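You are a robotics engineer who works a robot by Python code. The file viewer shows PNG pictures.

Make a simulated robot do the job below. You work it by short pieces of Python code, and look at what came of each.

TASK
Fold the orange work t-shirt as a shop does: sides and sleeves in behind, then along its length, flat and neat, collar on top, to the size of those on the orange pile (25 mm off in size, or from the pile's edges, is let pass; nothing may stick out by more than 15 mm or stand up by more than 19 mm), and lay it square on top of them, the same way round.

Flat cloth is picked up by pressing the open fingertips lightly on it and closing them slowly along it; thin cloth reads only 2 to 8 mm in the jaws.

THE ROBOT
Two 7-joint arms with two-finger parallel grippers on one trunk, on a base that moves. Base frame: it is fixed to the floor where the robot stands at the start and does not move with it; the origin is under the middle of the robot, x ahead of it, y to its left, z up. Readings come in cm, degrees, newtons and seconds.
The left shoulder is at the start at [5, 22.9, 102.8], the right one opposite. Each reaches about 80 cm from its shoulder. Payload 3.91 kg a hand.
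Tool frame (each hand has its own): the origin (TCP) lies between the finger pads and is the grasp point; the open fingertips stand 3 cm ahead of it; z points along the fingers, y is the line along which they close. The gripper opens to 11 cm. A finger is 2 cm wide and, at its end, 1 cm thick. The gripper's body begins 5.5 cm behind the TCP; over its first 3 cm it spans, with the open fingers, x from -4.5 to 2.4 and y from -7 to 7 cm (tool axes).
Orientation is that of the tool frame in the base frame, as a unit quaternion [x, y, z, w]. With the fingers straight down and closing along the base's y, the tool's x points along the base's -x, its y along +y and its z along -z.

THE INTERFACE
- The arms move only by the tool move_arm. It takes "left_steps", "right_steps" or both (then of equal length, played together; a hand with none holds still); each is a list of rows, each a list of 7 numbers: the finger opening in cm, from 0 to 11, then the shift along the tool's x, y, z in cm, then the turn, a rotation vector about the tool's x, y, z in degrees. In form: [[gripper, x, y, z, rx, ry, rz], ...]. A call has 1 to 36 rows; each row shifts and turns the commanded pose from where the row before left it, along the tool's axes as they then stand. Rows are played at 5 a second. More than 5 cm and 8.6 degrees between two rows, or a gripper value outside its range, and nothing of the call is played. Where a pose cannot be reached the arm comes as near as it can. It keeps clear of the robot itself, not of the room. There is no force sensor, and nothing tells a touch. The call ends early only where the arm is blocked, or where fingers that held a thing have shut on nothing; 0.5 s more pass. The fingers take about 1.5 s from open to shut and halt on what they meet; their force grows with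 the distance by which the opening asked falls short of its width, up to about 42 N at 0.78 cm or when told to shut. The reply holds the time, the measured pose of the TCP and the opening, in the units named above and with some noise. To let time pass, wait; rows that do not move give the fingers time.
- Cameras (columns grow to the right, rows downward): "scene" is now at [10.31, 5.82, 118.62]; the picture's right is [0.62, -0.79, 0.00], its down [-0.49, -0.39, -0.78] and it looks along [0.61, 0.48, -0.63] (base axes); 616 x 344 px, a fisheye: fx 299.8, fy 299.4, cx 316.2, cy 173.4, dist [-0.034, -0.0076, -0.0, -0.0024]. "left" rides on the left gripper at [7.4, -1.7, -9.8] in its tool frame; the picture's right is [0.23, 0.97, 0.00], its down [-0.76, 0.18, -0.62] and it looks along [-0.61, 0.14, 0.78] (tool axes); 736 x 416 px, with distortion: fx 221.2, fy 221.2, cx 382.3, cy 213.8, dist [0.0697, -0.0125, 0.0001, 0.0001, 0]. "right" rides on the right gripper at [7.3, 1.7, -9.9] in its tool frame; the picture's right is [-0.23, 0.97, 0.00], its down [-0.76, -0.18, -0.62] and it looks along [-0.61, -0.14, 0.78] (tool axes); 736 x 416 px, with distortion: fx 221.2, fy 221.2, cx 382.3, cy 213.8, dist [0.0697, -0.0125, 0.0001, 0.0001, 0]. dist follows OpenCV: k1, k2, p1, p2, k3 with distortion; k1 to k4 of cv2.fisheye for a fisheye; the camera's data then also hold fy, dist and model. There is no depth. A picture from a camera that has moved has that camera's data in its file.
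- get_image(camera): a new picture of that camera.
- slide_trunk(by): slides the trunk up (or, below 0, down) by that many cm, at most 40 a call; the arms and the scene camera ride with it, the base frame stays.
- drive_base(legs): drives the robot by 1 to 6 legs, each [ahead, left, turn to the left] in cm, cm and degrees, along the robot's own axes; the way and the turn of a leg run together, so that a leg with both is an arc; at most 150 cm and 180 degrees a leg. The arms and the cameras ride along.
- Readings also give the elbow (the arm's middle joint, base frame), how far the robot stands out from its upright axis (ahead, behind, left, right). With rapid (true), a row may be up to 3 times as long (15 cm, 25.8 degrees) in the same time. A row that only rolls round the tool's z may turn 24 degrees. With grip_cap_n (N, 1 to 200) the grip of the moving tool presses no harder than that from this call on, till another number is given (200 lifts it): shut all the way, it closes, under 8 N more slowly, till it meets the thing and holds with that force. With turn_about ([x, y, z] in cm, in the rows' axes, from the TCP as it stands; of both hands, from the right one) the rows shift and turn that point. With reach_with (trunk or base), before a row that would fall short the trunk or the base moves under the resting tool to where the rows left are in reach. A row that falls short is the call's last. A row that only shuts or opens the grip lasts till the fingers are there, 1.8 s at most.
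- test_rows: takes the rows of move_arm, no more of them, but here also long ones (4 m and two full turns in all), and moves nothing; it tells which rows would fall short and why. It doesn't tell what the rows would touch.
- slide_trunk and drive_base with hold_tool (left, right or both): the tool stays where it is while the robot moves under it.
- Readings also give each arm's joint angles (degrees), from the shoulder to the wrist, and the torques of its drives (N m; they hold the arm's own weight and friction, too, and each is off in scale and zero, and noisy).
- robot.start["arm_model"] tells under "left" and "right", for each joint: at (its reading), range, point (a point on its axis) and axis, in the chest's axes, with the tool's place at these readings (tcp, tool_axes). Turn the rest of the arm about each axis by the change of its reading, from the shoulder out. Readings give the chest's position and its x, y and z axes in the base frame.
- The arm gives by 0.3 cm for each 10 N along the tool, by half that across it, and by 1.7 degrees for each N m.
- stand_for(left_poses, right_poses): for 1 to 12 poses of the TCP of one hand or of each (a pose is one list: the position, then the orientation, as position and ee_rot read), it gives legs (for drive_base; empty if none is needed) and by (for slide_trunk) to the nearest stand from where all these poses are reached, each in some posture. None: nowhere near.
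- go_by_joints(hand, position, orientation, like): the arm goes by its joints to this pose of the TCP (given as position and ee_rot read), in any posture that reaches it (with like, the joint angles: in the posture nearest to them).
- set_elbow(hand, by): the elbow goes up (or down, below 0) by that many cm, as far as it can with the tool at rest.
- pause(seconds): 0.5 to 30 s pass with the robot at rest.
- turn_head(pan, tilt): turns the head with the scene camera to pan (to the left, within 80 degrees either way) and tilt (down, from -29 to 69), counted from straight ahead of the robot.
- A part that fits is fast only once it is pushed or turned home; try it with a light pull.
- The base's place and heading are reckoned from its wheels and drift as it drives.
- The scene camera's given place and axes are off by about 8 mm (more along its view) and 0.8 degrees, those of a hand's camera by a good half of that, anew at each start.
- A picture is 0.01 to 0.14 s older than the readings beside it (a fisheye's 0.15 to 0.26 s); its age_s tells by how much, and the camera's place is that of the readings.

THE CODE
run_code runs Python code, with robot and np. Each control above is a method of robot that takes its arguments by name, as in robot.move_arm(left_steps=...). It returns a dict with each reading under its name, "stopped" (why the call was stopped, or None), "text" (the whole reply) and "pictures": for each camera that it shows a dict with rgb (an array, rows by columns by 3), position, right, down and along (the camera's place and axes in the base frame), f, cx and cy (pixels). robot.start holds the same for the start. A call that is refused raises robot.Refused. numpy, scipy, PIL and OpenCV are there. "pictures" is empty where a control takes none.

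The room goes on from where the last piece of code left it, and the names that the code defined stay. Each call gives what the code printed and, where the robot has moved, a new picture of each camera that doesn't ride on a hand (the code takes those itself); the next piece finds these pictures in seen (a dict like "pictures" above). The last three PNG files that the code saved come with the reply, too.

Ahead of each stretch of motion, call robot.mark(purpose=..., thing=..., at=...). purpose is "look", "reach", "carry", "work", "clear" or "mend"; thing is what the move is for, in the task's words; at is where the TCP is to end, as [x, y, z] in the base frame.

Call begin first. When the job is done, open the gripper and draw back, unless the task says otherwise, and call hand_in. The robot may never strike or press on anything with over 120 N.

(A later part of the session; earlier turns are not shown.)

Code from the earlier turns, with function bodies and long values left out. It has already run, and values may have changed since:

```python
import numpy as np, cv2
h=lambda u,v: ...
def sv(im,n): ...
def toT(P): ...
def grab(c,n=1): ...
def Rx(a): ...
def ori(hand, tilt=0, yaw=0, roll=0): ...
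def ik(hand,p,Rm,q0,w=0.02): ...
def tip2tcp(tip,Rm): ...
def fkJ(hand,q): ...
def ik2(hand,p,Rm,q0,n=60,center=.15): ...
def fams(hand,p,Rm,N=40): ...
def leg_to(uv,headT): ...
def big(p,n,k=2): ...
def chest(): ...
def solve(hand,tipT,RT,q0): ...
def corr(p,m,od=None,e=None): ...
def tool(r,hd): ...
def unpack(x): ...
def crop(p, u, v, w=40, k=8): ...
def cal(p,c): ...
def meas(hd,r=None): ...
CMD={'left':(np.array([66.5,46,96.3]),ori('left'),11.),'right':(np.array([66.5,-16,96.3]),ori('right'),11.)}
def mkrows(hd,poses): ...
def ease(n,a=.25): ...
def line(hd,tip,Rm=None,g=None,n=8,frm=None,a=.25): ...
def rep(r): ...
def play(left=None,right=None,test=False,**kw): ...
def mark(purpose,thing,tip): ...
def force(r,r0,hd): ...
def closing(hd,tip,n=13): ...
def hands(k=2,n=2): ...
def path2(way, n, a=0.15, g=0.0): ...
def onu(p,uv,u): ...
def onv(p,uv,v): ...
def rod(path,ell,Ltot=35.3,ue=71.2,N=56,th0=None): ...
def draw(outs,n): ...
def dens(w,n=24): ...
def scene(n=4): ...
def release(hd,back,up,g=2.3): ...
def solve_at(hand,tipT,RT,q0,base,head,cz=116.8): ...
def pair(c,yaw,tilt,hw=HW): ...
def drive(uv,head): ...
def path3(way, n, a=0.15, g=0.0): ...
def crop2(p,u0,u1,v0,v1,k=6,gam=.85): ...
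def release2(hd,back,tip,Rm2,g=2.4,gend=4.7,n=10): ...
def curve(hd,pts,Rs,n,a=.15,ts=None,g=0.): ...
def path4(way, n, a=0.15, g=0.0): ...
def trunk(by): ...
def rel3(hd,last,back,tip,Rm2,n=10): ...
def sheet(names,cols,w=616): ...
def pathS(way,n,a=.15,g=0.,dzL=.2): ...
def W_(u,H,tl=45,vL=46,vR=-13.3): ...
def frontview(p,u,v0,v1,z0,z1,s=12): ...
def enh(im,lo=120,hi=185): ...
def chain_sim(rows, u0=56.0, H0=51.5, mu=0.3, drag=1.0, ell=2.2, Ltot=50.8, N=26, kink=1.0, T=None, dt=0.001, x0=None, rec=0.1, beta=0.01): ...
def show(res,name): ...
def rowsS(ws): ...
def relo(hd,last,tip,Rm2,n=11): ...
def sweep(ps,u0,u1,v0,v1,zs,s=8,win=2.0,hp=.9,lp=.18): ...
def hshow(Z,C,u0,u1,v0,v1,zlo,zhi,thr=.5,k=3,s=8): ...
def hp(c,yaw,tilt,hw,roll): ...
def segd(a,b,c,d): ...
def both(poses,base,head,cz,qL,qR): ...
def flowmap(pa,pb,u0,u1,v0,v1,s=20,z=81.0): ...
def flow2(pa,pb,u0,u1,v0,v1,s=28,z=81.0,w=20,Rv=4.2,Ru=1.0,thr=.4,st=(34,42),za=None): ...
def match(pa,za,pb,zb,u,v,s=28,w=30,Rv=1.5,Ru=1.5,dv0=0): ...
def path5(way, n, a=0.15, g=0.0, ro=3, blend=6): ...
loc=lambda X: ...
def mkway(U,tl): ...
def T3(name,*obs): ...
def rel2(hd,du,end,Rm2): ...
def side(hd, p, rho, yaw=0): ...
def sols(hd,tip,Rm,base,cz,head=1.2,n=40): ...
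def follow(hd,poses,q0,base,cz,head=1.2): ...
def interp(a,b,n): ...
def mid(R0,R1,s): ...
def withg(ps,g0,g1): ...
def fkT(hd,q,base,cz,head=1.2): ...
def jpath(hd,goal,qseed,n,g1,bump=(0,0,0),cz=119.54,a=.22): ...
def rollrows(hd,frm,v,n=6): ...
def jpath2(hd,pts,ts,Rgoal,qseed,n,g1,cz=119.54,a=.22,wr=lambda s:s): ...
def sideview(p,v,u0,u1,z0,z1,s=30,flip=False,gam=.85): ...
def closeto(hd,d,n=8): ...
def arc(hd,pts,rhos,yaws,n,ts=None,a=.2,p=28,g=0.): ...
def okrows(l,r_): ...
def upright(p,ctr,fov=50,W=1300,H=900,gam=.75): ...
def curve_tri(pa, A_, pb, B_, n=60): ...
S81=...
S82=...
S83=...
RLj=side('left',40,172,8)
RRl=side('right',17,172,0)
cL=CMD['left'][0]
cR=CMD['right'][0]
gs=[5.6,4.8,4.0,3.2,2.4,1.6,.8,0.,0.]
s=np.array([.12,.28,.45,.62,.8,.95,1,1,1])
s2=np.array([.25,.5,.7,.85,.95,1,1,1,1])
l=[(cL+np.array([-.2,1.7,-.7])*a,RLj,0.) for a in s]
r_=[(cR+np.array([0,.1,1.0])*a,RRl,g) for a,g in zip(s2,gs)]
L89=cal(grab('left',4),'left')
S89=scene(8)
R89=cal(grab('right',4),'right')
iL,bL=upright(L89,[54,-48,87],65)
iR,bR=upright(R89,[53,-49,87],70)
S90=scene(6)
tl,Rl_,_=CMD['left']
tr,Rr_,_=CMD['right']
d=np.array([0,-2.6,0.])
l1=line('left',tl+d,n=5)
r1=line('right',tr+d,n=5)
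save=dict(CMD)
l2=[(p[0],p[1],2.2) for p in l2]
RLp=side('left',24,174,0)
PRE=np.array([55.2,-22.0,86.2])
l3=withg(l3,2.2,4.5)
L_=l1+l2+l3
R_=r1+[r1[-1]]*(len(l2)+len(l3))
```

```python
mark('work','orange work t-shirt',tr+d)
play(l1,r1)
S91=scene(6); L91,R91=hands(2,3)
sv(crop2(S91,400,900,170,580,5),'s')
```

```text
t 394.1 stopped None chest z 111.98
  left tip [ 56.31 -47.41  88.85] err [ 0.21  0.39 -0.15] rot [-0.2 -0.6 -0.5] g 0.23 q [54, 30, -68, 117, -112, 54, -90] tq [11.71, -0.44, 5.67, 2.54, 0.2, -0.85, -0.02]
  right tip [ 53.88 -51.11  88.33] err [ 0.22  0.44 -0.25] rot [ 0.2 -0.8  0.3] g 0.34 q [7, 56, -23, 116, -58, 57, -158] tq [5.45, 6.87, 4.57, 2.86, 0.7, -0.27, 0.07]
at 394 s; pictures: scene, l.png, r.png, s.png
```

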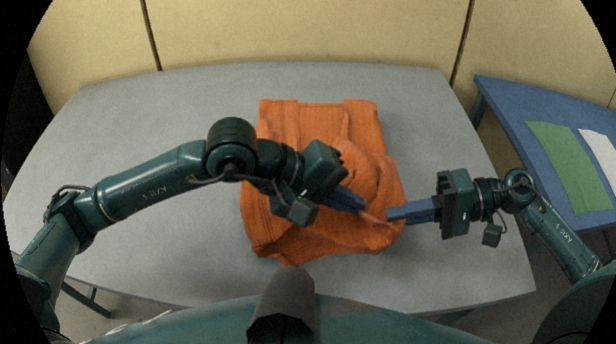

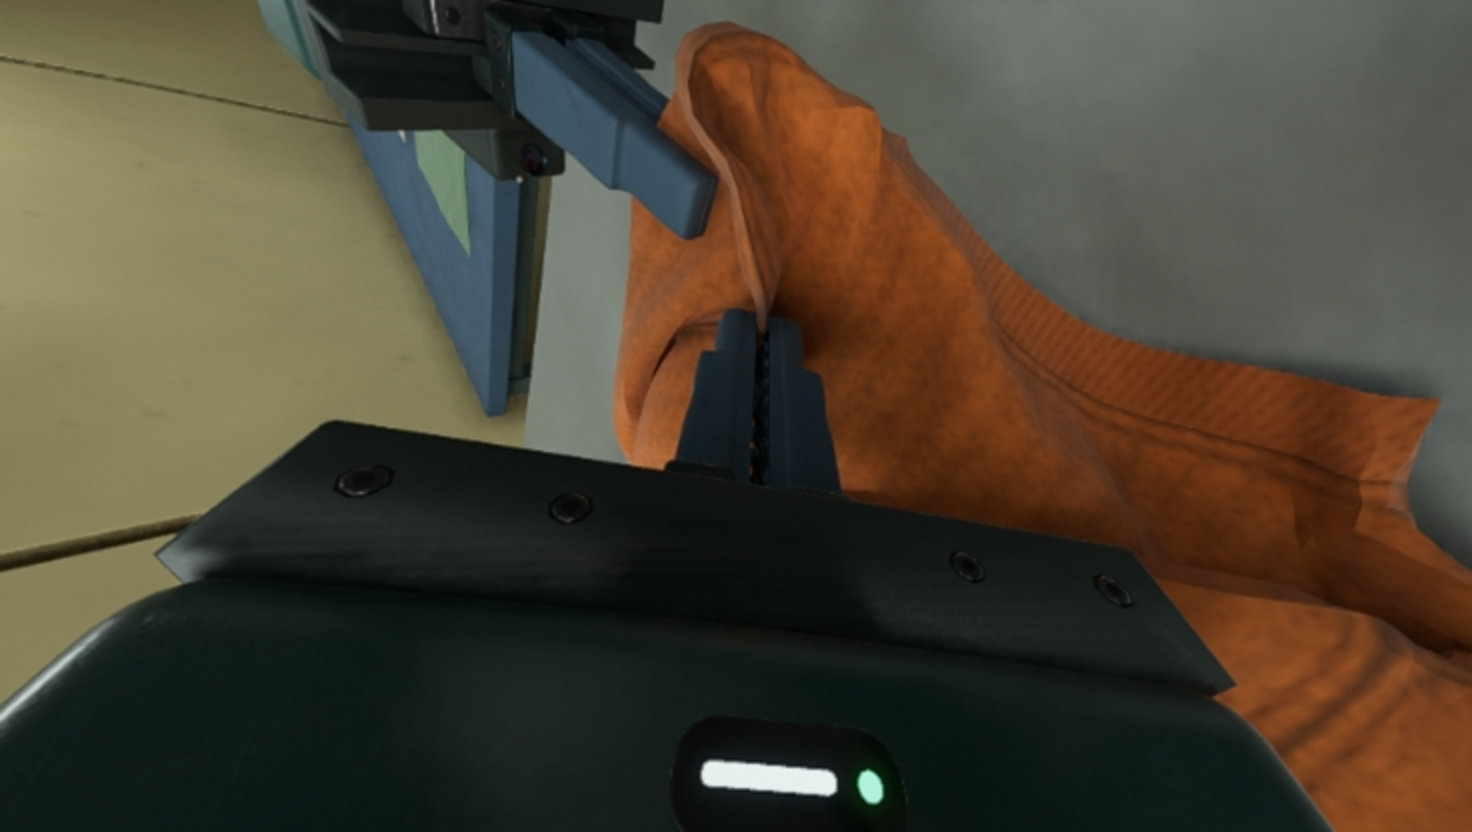

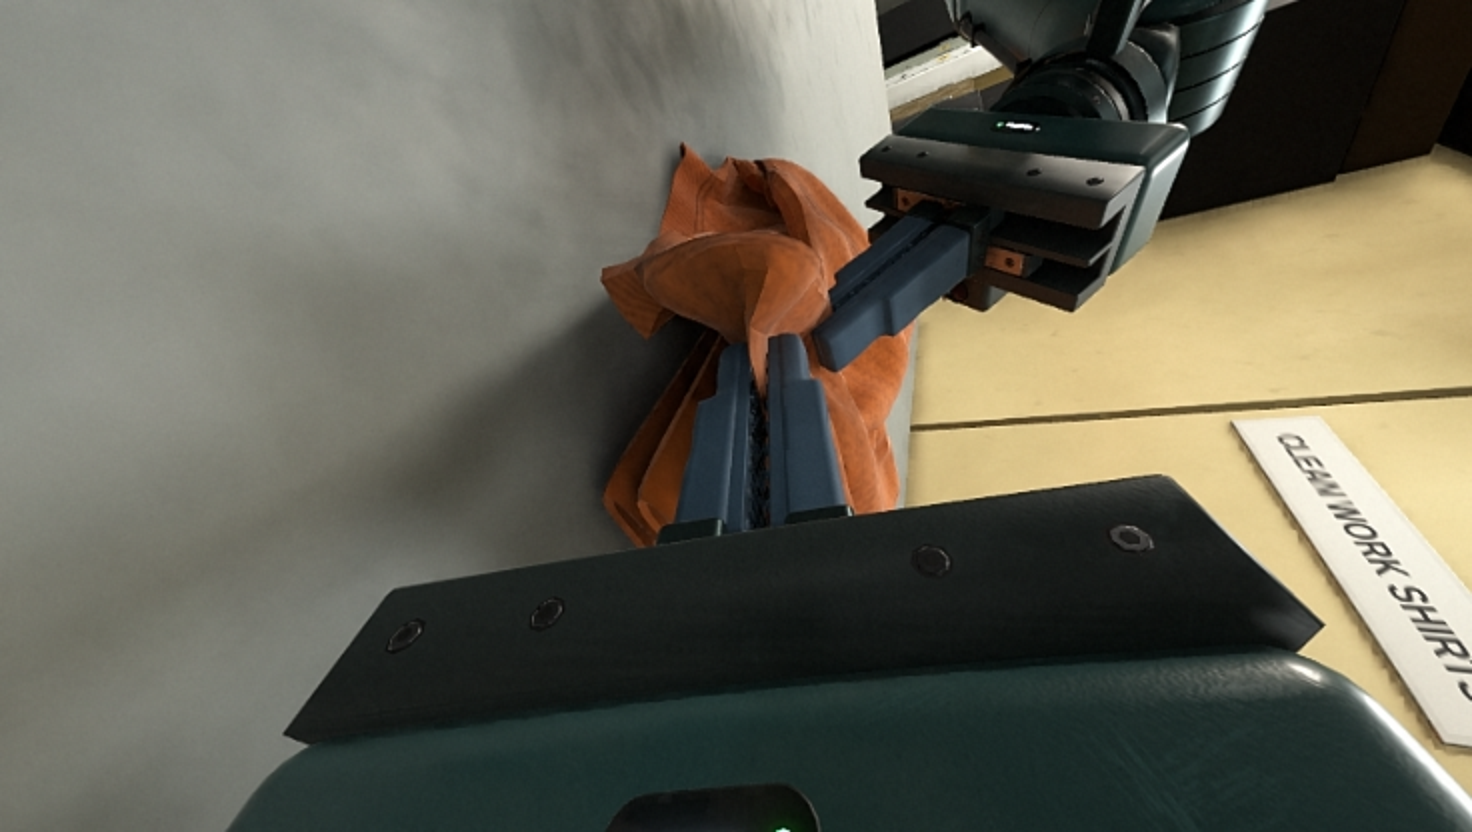

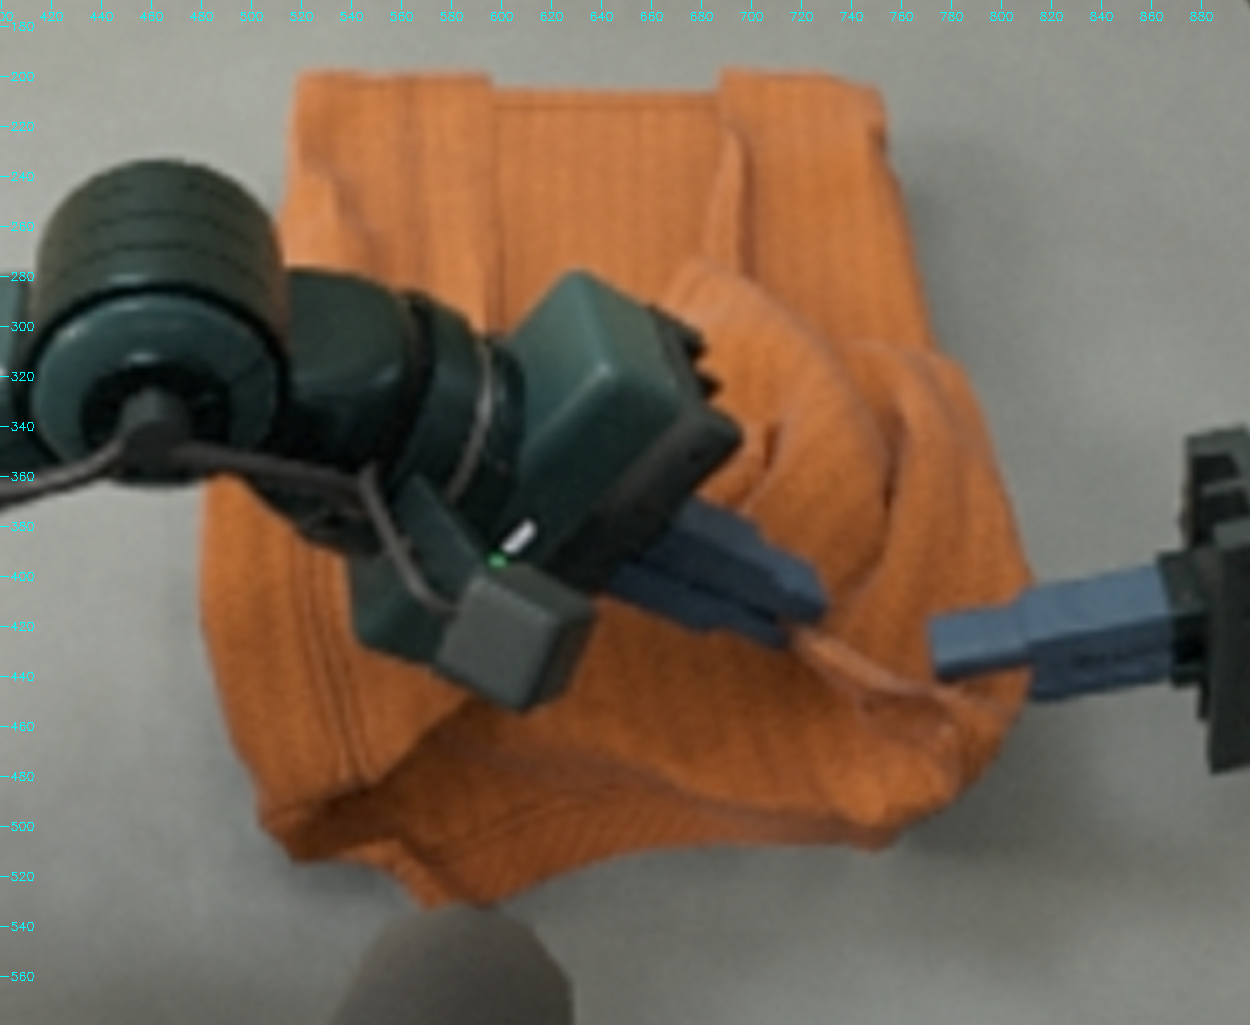

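```python
mark('reach','orange work t-shirt',PRE)
L_=l2+l3
if okrows(L_,None): play(L_,None)
S92=scene(6); L92,R92=hands(2,3)
sv(crop2(S92,400,900,170,580,5),'s')
```

```text
left 20 max step 3.06 2.16
every row is in reach
t 398.7 stopped None chest z 112.09
  left tip [ 55.57 -21.59  85.97] err [ 0.37  0.41 -0.23] rot [-0.3 -0.3 -0.4] g 4.52 q [25, 68, -44, 105, -46, 60, -172] tq [8.67, 7.08, 5.59, 2.27, 0.75, -0.04, 0.05]
  right tip [ 53.87 -51.09  88.29] err [ 0.21  0.46 -0.29] rot [ 0.2 -0.9  0.2] g 0.34 q [7, 56, -23, 116, -58, 57, -158] tq [5.45, 6.03, 4.38, 3.0, 0.7, -0.33, 0.12]
at 399 s; pictures: scene, l.png, r.png, s.png
```

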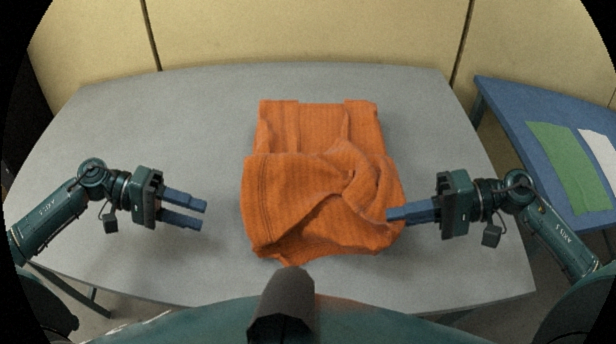

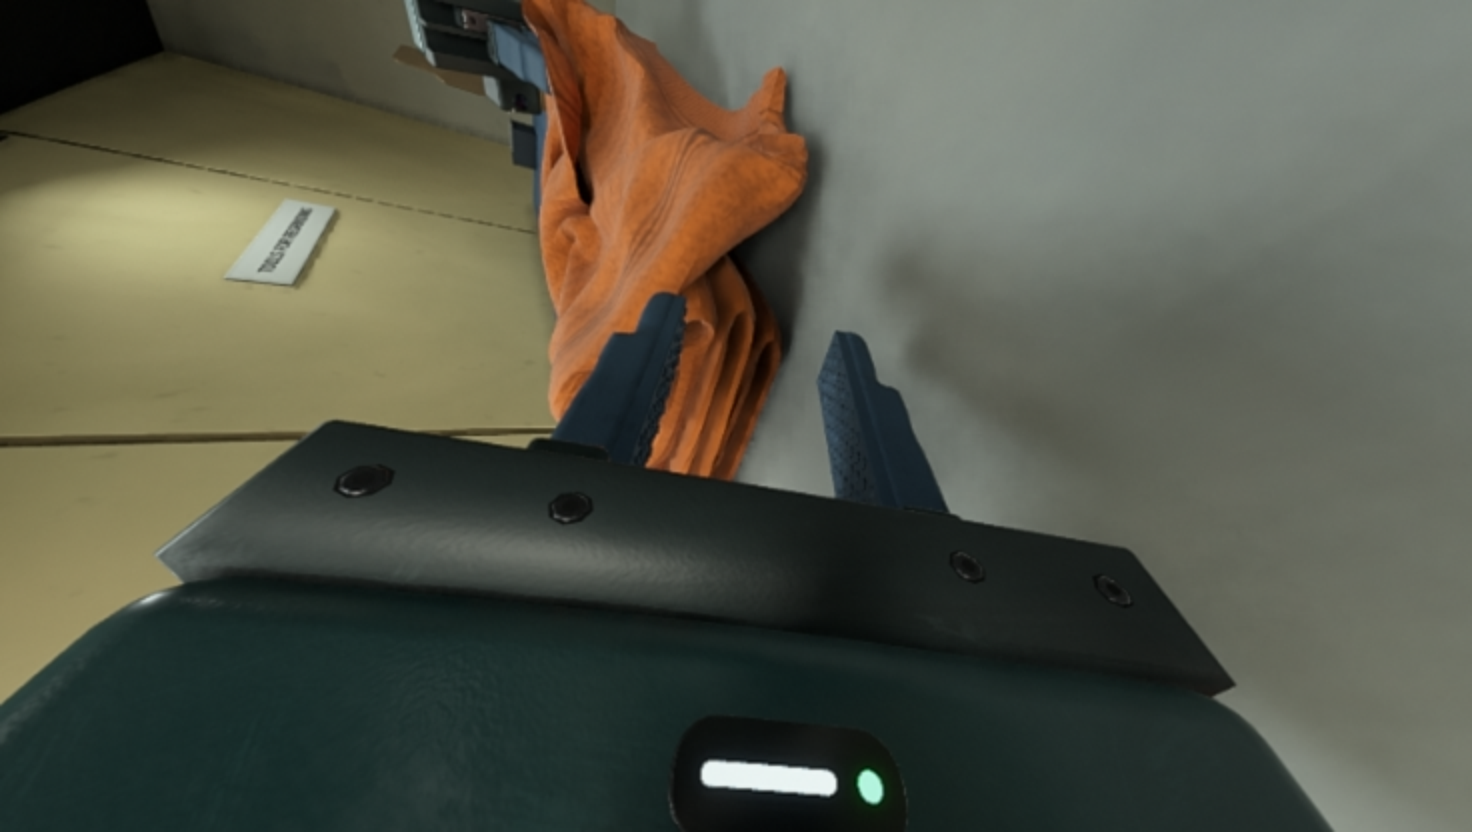

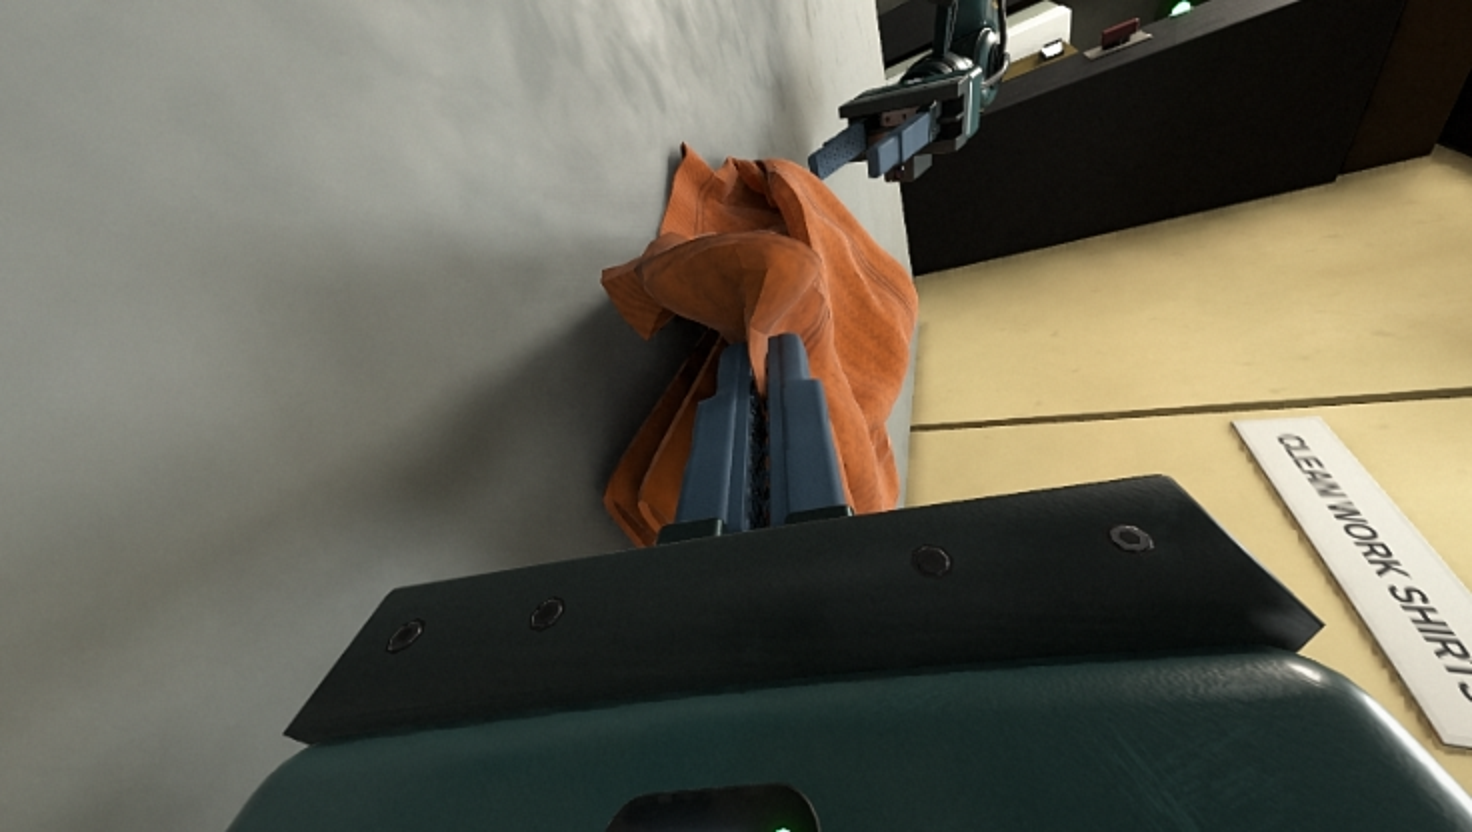

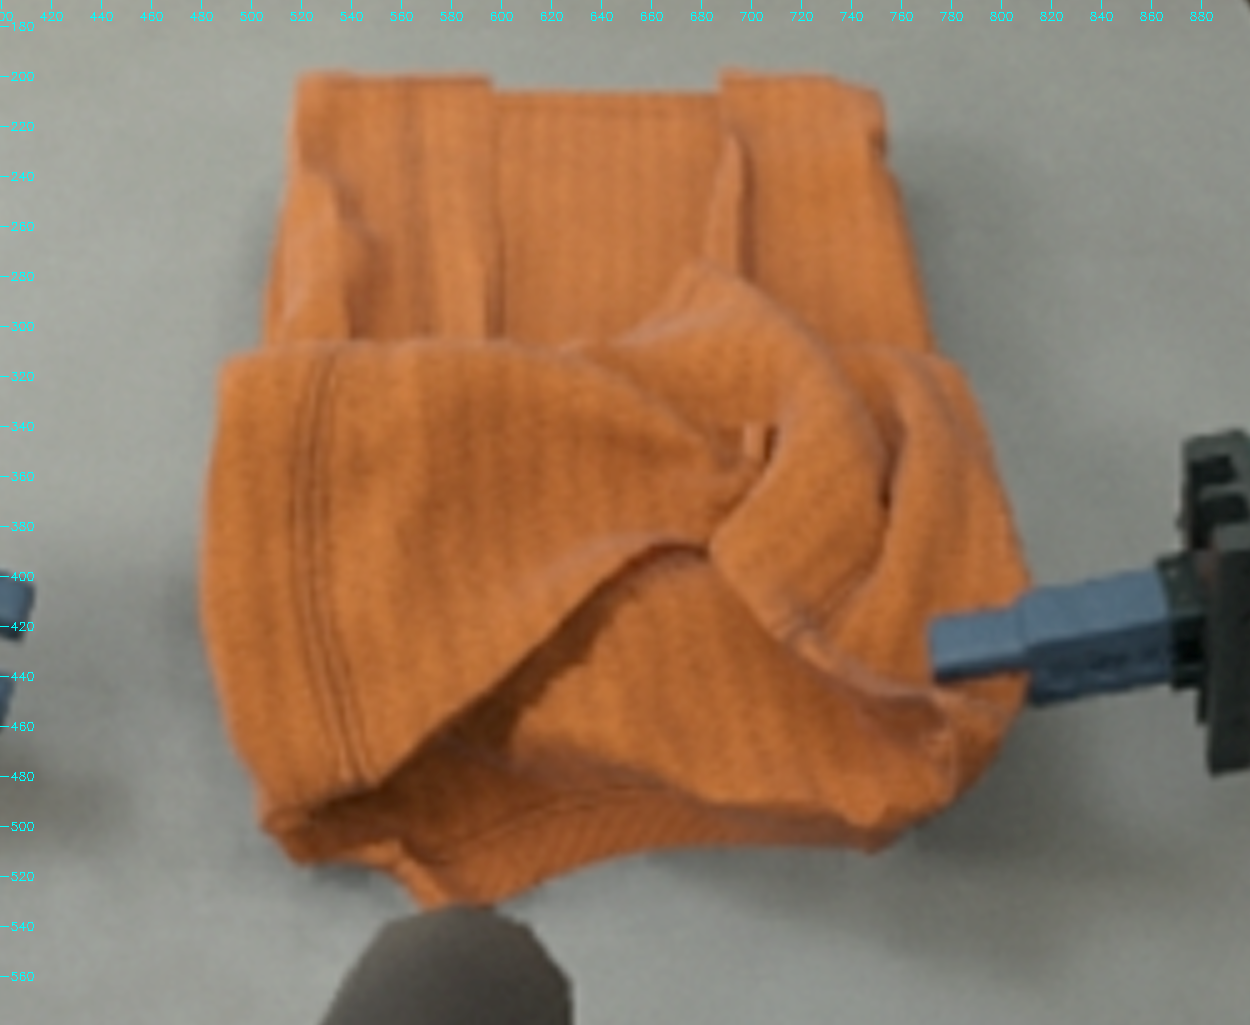

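```python
S92=scene(16)
def enh(im,s=12,k=2.2):
    f=im.astype(np.float32); g=f[...,0]*.6+f[...,1]*.4; b=cv2.GaussianBlur(g,(0,0),s*3); o=np.clip(128+(g-b)*k*2,0,255).astype(np.uint8); return np.dstack([o]*3)
c=crop2(S92,560,840,220,520,9,1.)
sv(np.hstack([c,enh(c,14,1.6)])[:, :],'a')
L92=cal(grab('left',8),'left'); R92=cal(grab('right',8),'right')
im,bl=upright(L92,(58,-36,86),fov=70); sv(im,'b')
im,br=upright(R92,(62,-44,88),fov=70); sv(im,'c')
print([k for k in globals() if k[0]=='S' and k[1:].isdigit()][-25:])
```

```text
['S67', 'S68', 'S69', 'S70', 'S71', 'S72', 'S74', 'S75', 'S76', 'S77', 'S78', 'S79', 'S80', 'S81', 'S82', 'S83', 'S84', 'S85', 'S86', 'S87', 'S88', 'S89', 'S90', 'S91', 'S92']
at 399 s; pictures: b.png, c.png
```

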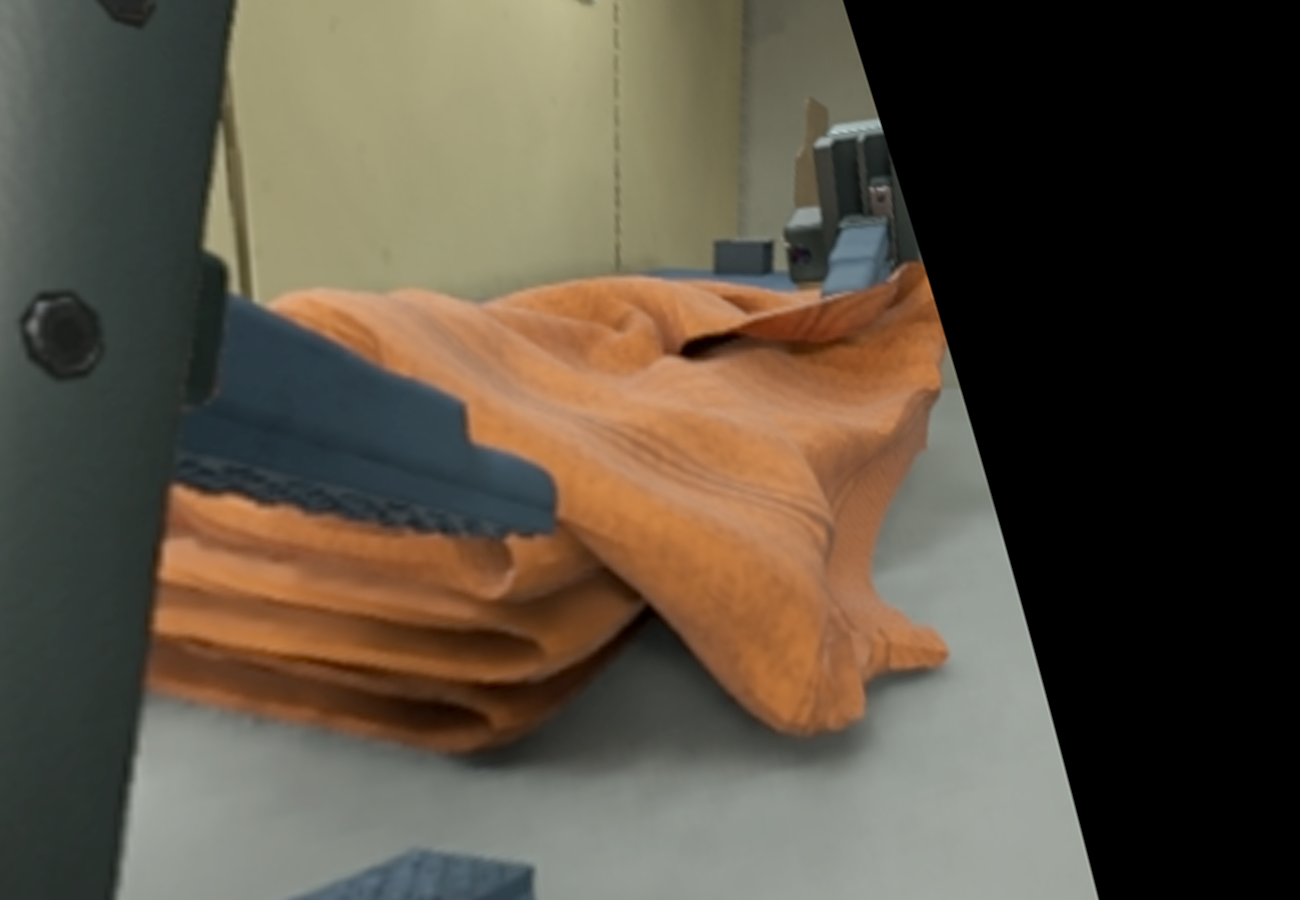

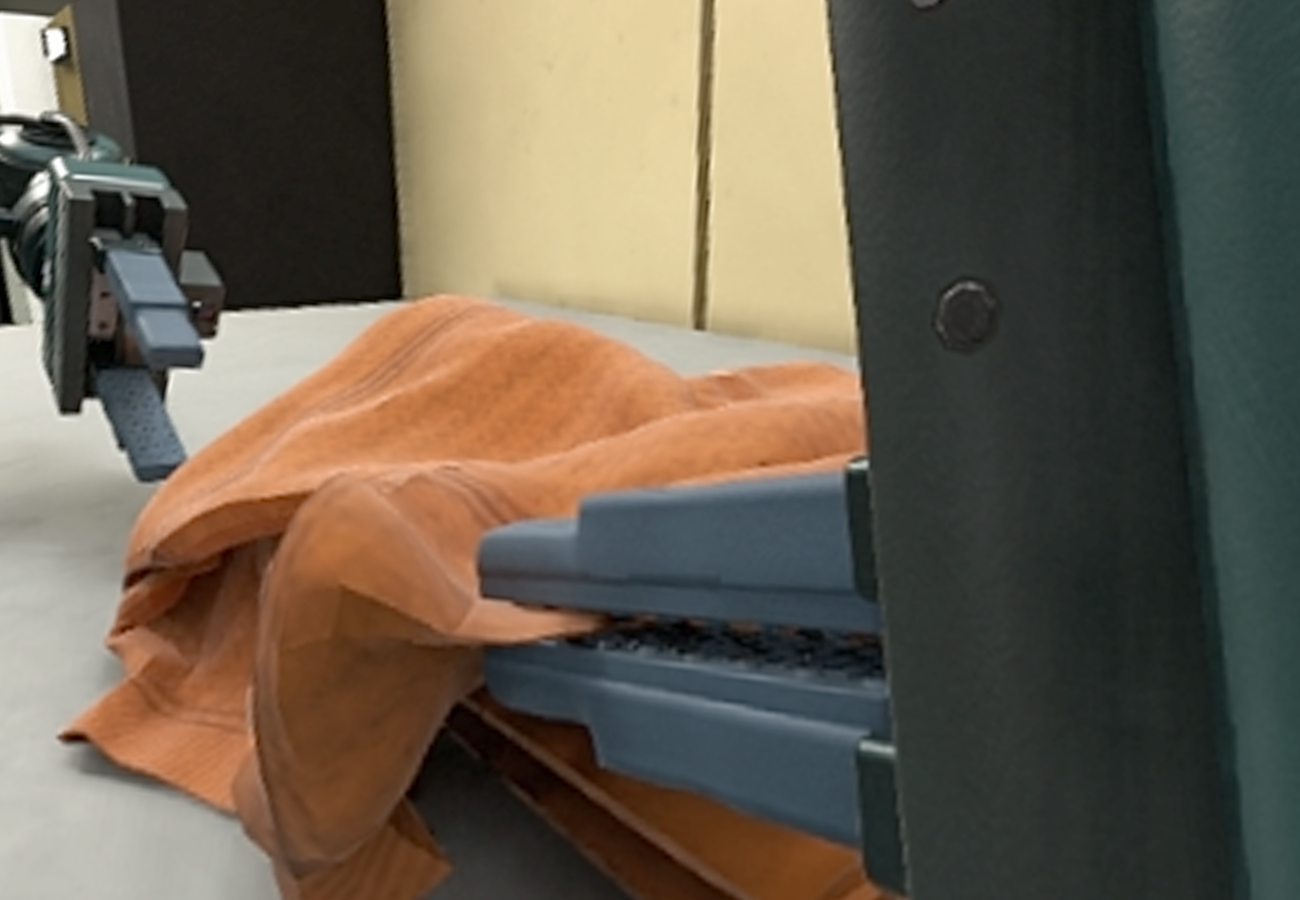

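```python
sv(crop2(S92,560,840,220,520,8,1.),'a')
def tile(ps,names,box=(440,860,180,560),k=3):
    ims=[]
    for p,n in zip(ps,names):
        c=crop2(p,*box,k,1.); cv2.putText(c,n,(40,60),0,1,(255,255,255),2); ims.append(c)
    while len(ims)%2: ims.append(np.zeros_like(ims[0]))
    return np.vstack([np.hstack(ims[i:i+2]) for i in range(0,len(ims),2)])
n1=['S74','S75','S77','S79']; n2=['S81','S84','S86','S88']
sv(tile([globals()[n] for n in n1],n1),'b'); sv(tile([globals()[n] for n in n2],n2),'c')
```

```text
at 399 s; pictures: a.png, b.png, c.png
```

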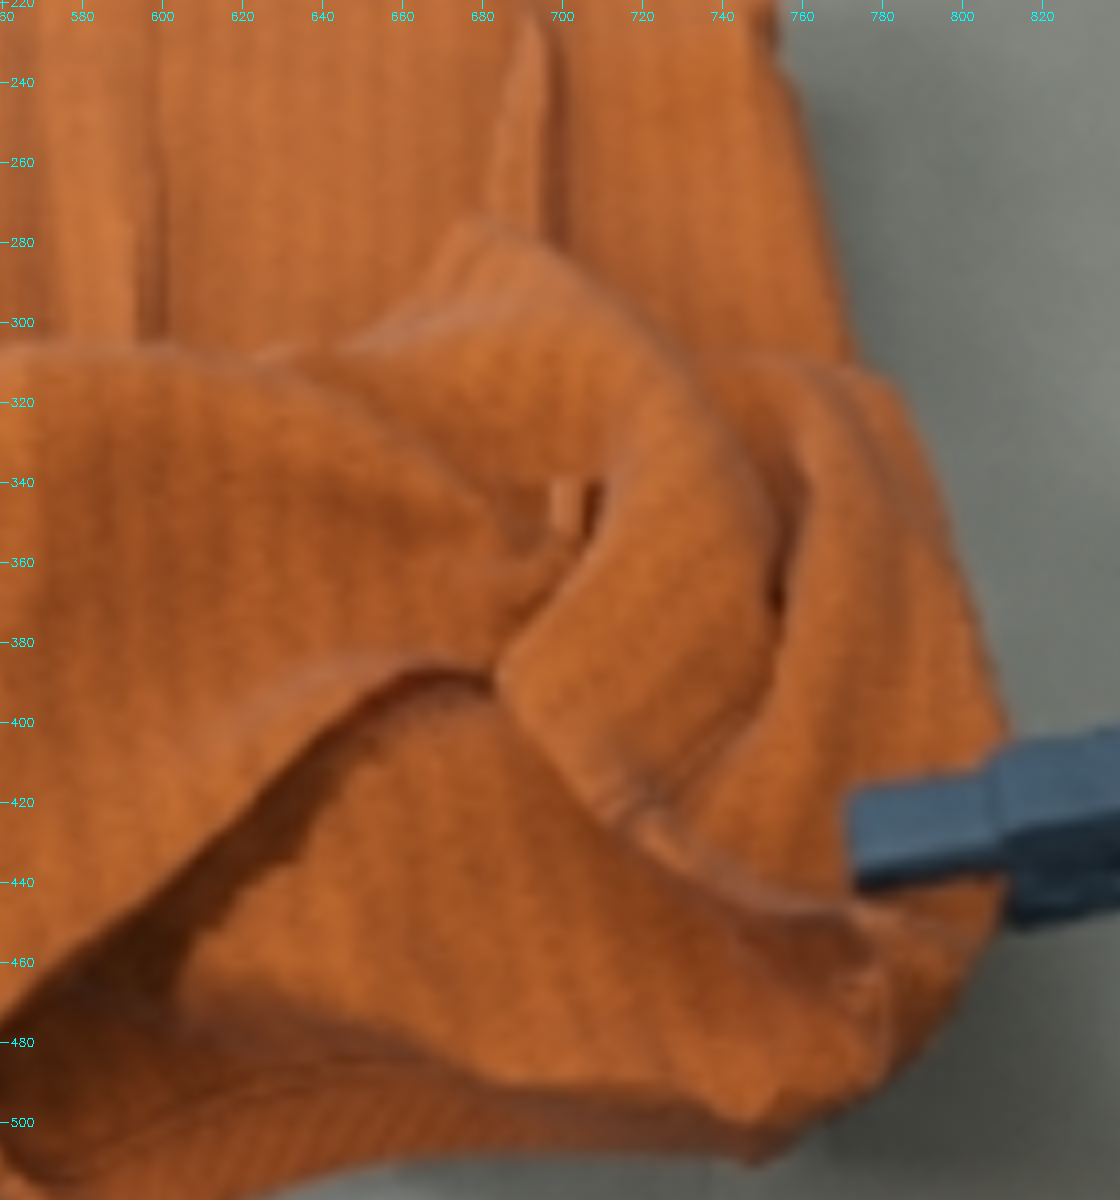

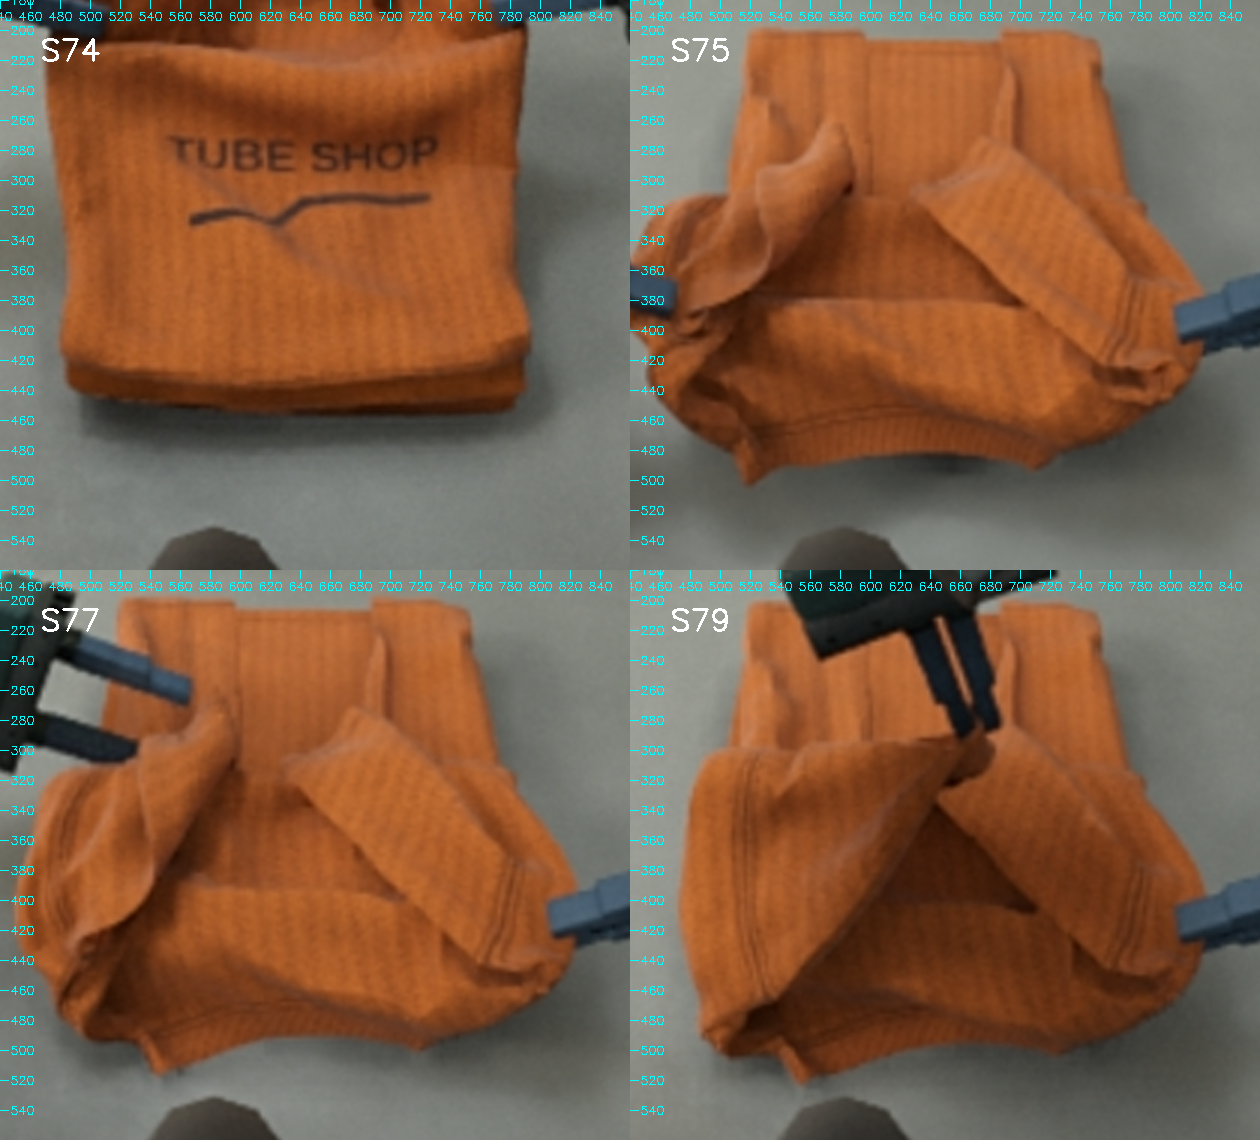

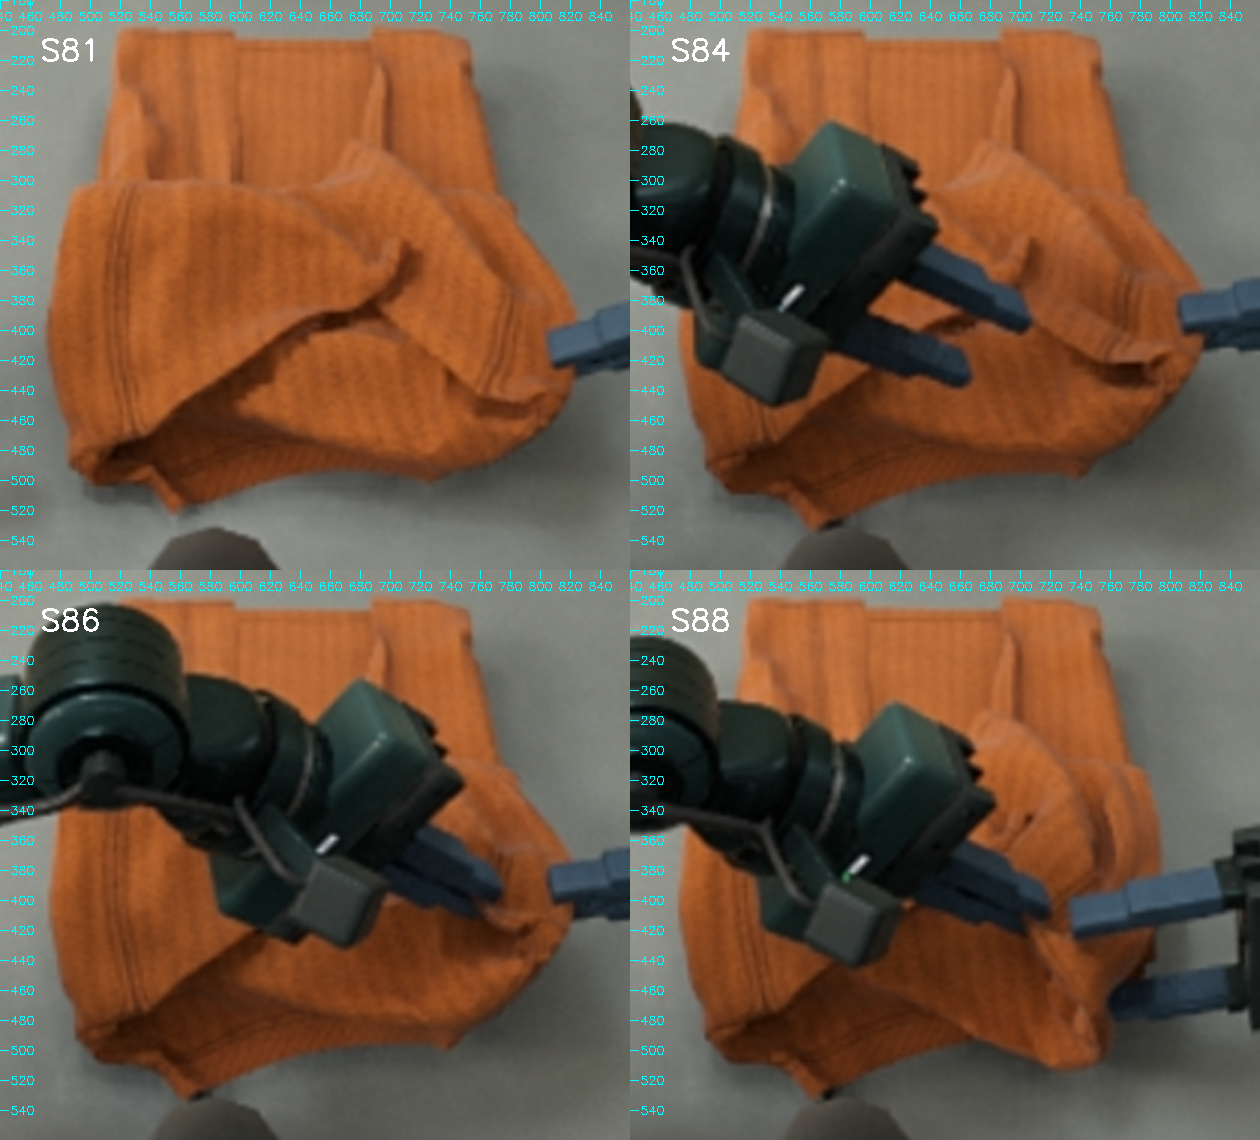

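```python
sv(crop2(S92,450,620,330,550,10,.8),'a')
im,bl=upright(L92,(55,-29,84),fov=42); 
for x in range(0,1300,100): cv2.line(im,(x,0),(x,12),(0,255,255),1); cv2.putText(im,str(x),(x+2,24),0,.45,(0,255,255),1)
for y in range(0,900,100): cv2.line(im,(0,y),(12,y),(0,255,255),1); cv2.putText(im,str(y),(14,y+4),0,.45,(0,255,255),1)
sv(im,'b')
print(toT(L92['position']),toT(S92['position']),toT(R92['position']))
```

```text
[ 49.27 -10.65  92.77] [ 29.78 -41.29 125.9 ] [ 47.05 -62.46  94.22]
at 399 s; pictures: a.png, b.png
```

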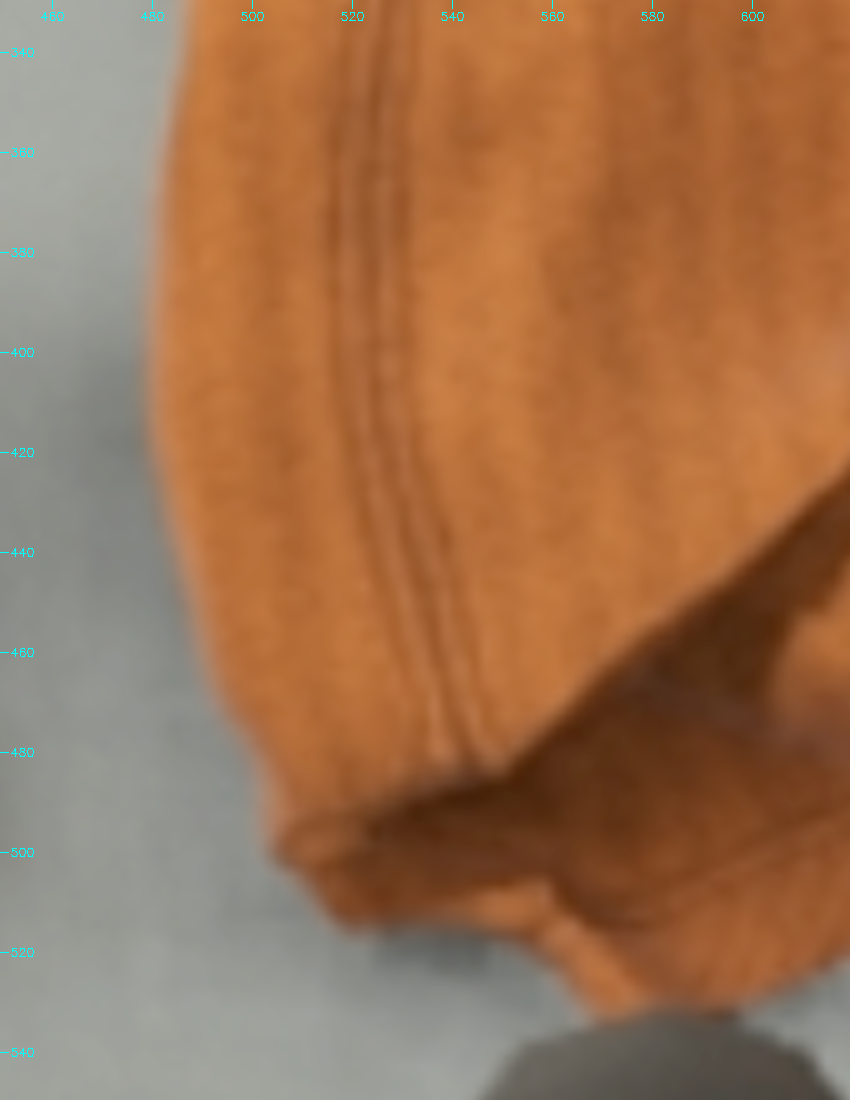

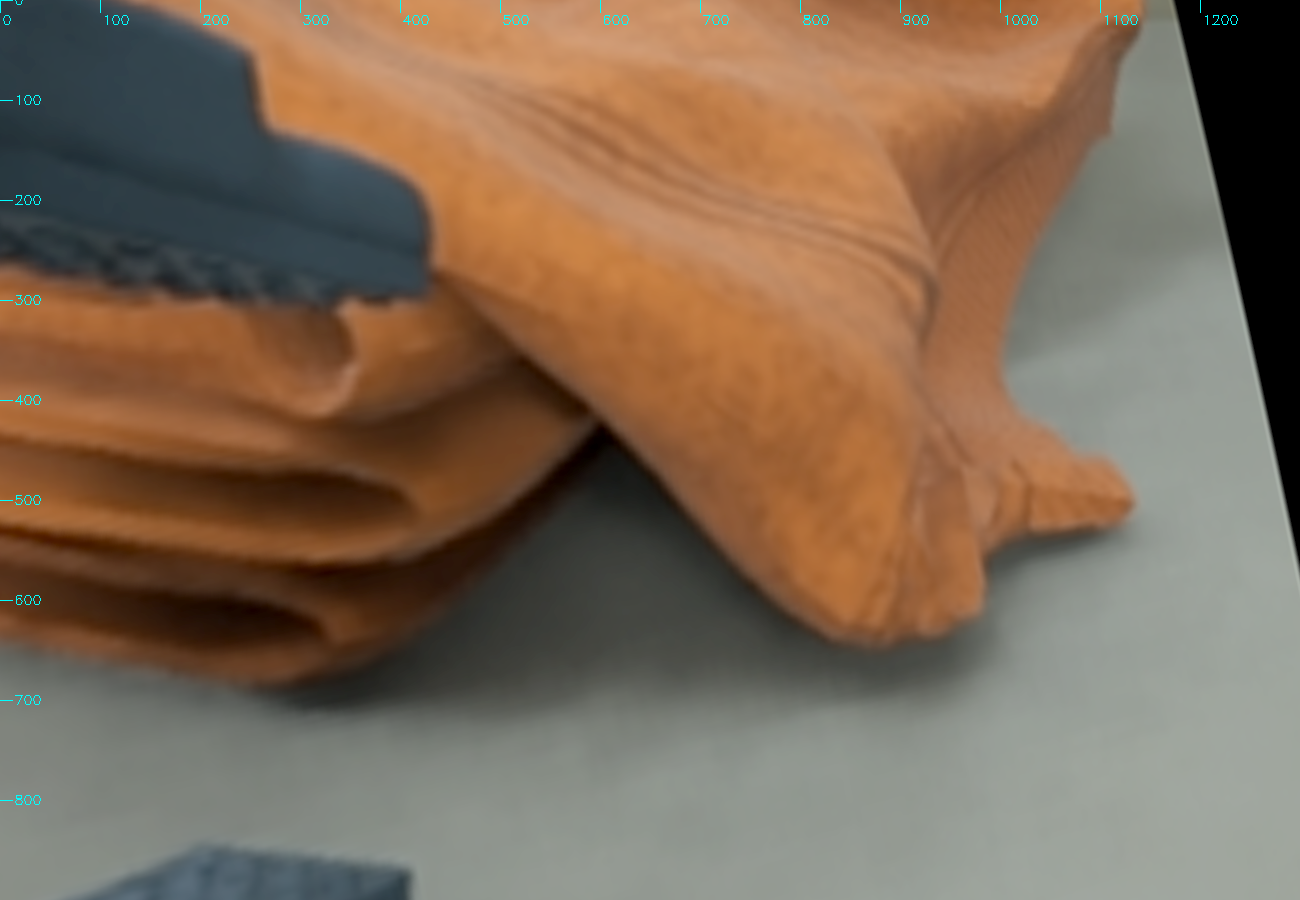

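```python
sil=[(488,330),(481,370),(479,405),(483,435),(492,465),(502,485),(504,500),(518,514)]
for q in curve_tri(L92,[bl(*a) for a in [(440,280),(520,355),(600,428),(680,505),(750,580),(830,635),(890,642)]],S92,sil): print('lower',q)
for q in curve_tri(L92,[bl(*a) for a in [(480,215),(560,275),(660,350),(760,430),(850,520)]],S92,sil): print('mid',q)
seam=[(524,330),(522,370),(524,410),(531,445),(543,483)]
for q in curve_tri(L92,[bl(*a) for a in [(500,92),(600,150),(700,195),(800,222),(900,255),(935,285)]],S92,seam): print('seam',q)
T3('sh',(L92,bl(935,285)),(S92,(543,483)))
T3('neck',(L92,bl(1020,470)),(S92,(558,508)))
T3('c2',(L92,bl(975,605)),(S92,(520,514)))
for v in (-28,-29,-30,-31): print(v,[onv(L92,h(*bl(*a)),v)[0].round(1).tolist() for a in [(520,355),(600,428),(680,505),(750,580)]])
```

```text
lower ([57.3, -28.1, 86.3], 0.02)
lower ([56.4, -28.2, 85.4], 0.02)
lower ([55.5, -28.5, 84.5], 0.0)
lower ([54.6, -28.8, 83.4], 0.02)
lower ([53.7, -29.3, 82.2], 0.0)
lower ([52.7, -29.7, 81.3], 0.01)
lower ([52.0, -29.9, 81.2], 0.01)
mid ([56.9, -28.3, 87.1], 0.0)
mid ([55.9, -28.5, 86.4], 0.01)
mid ([54.8, -28.8, 85.5], 0.03)
mid ([53.7, -29.2, 84.4], 0.0)
mid ([52.6, -29.9, 82.9], 0.0)
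seam ([58.0, -31.9, 87.7], 0.0)
seam ([56.7, -32.1, 86.9], 0.02)
seam ([55.4, -32.4, 86.3], 0.01)
seam ([54.0, -32.9, 85.9], 0.01)
seam ([52.7, -33.4, 85.4], 0.02)
seam ([52.2, -33.6, 85.0], 0.01)
sh [ 52.  -33.7  84.8] [0.21, 0.21]
neck [ 51.  -34.7  81.8] [0.13, 0.13]
c2 [ 50.9 -31.4  81.1] [0.15, 0.15]
-28 [[56.3, -28.0, 85.5], [55.3, -28.0, 84.7], [54.3, -28.0, 83.8], [53.4, -28.0, 82.9]]
-29 [[56.7, -29.0, 85.1], [55.7, -29.0, 84.2], [54.6, -29.0, 83.3], [53.7, -29.0, 82.4]]
-30 [[57.1, -30.0, 84.7], [56.0, -30.0, 83.7], [54.9, -30.0, 82.8], [53.9, -30.0, 81.8]]
-31 [[57.5, -31.0, 84.2], [56.4, -31.0, 83.3], [55.2, -31.0, 82.3], [54.2, -31.0, 81.2]]
at 399 s; pictures: none, as the robot has not moved
```

```python
Ls=[k for k in globals() if k[0]=='L' and k[1:].isdigit() and int(k[1:])>=80]; print(Ls)
for k in Ls: print(k,toT(globals()[k]['position']).round(1))
ims=[]
for k in ['L81','L82','L83']:
    if k in globals():
        im,_=upright(globals()[k],(55,-29.5,84),fov=62,W=900,H=620); cv2.putText(im,k,(20,40),0,1,(255,255,255),2); ims.append(im)
sv(np.vstack(ims),'a')
sv(tile([S81,S82,S83,S92],['S81','S82','S83','S92'],box=(380,660,330,560),k=5),'b')
```

```text
['L80', 'L81', 'L82', 'L83', 'L84', 'L85', 'L86', 'L87', 'L88', 'L89', 'L90', 'L91', 'L92']
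L80 [ 57.9 -50.9 102.6]
L81 [ 48.2 -12.4  94.6]
L82 [ 49.1 -21.9  91.7]
L83 [ 49.4 -15.9  95.2]
L84 [ 47.4 -36.8 101.3]
L85 [ 47.8 -42.6 100.6]
L86 [ 49.2 -42.9 100.6]
L87 [ 49.1 -38.9  99.2]
L88 [ 49.1 -38.9  99.2]
L89 [ 48.9 -37.2  98.5]
L90 [ 48.9 -37.2  98.5]
L91 [ 48.9 -39.8  98.5]
L92 [ 49.3 -10.7  92.8]
at 399 s; pictures: a.png, b.png
```

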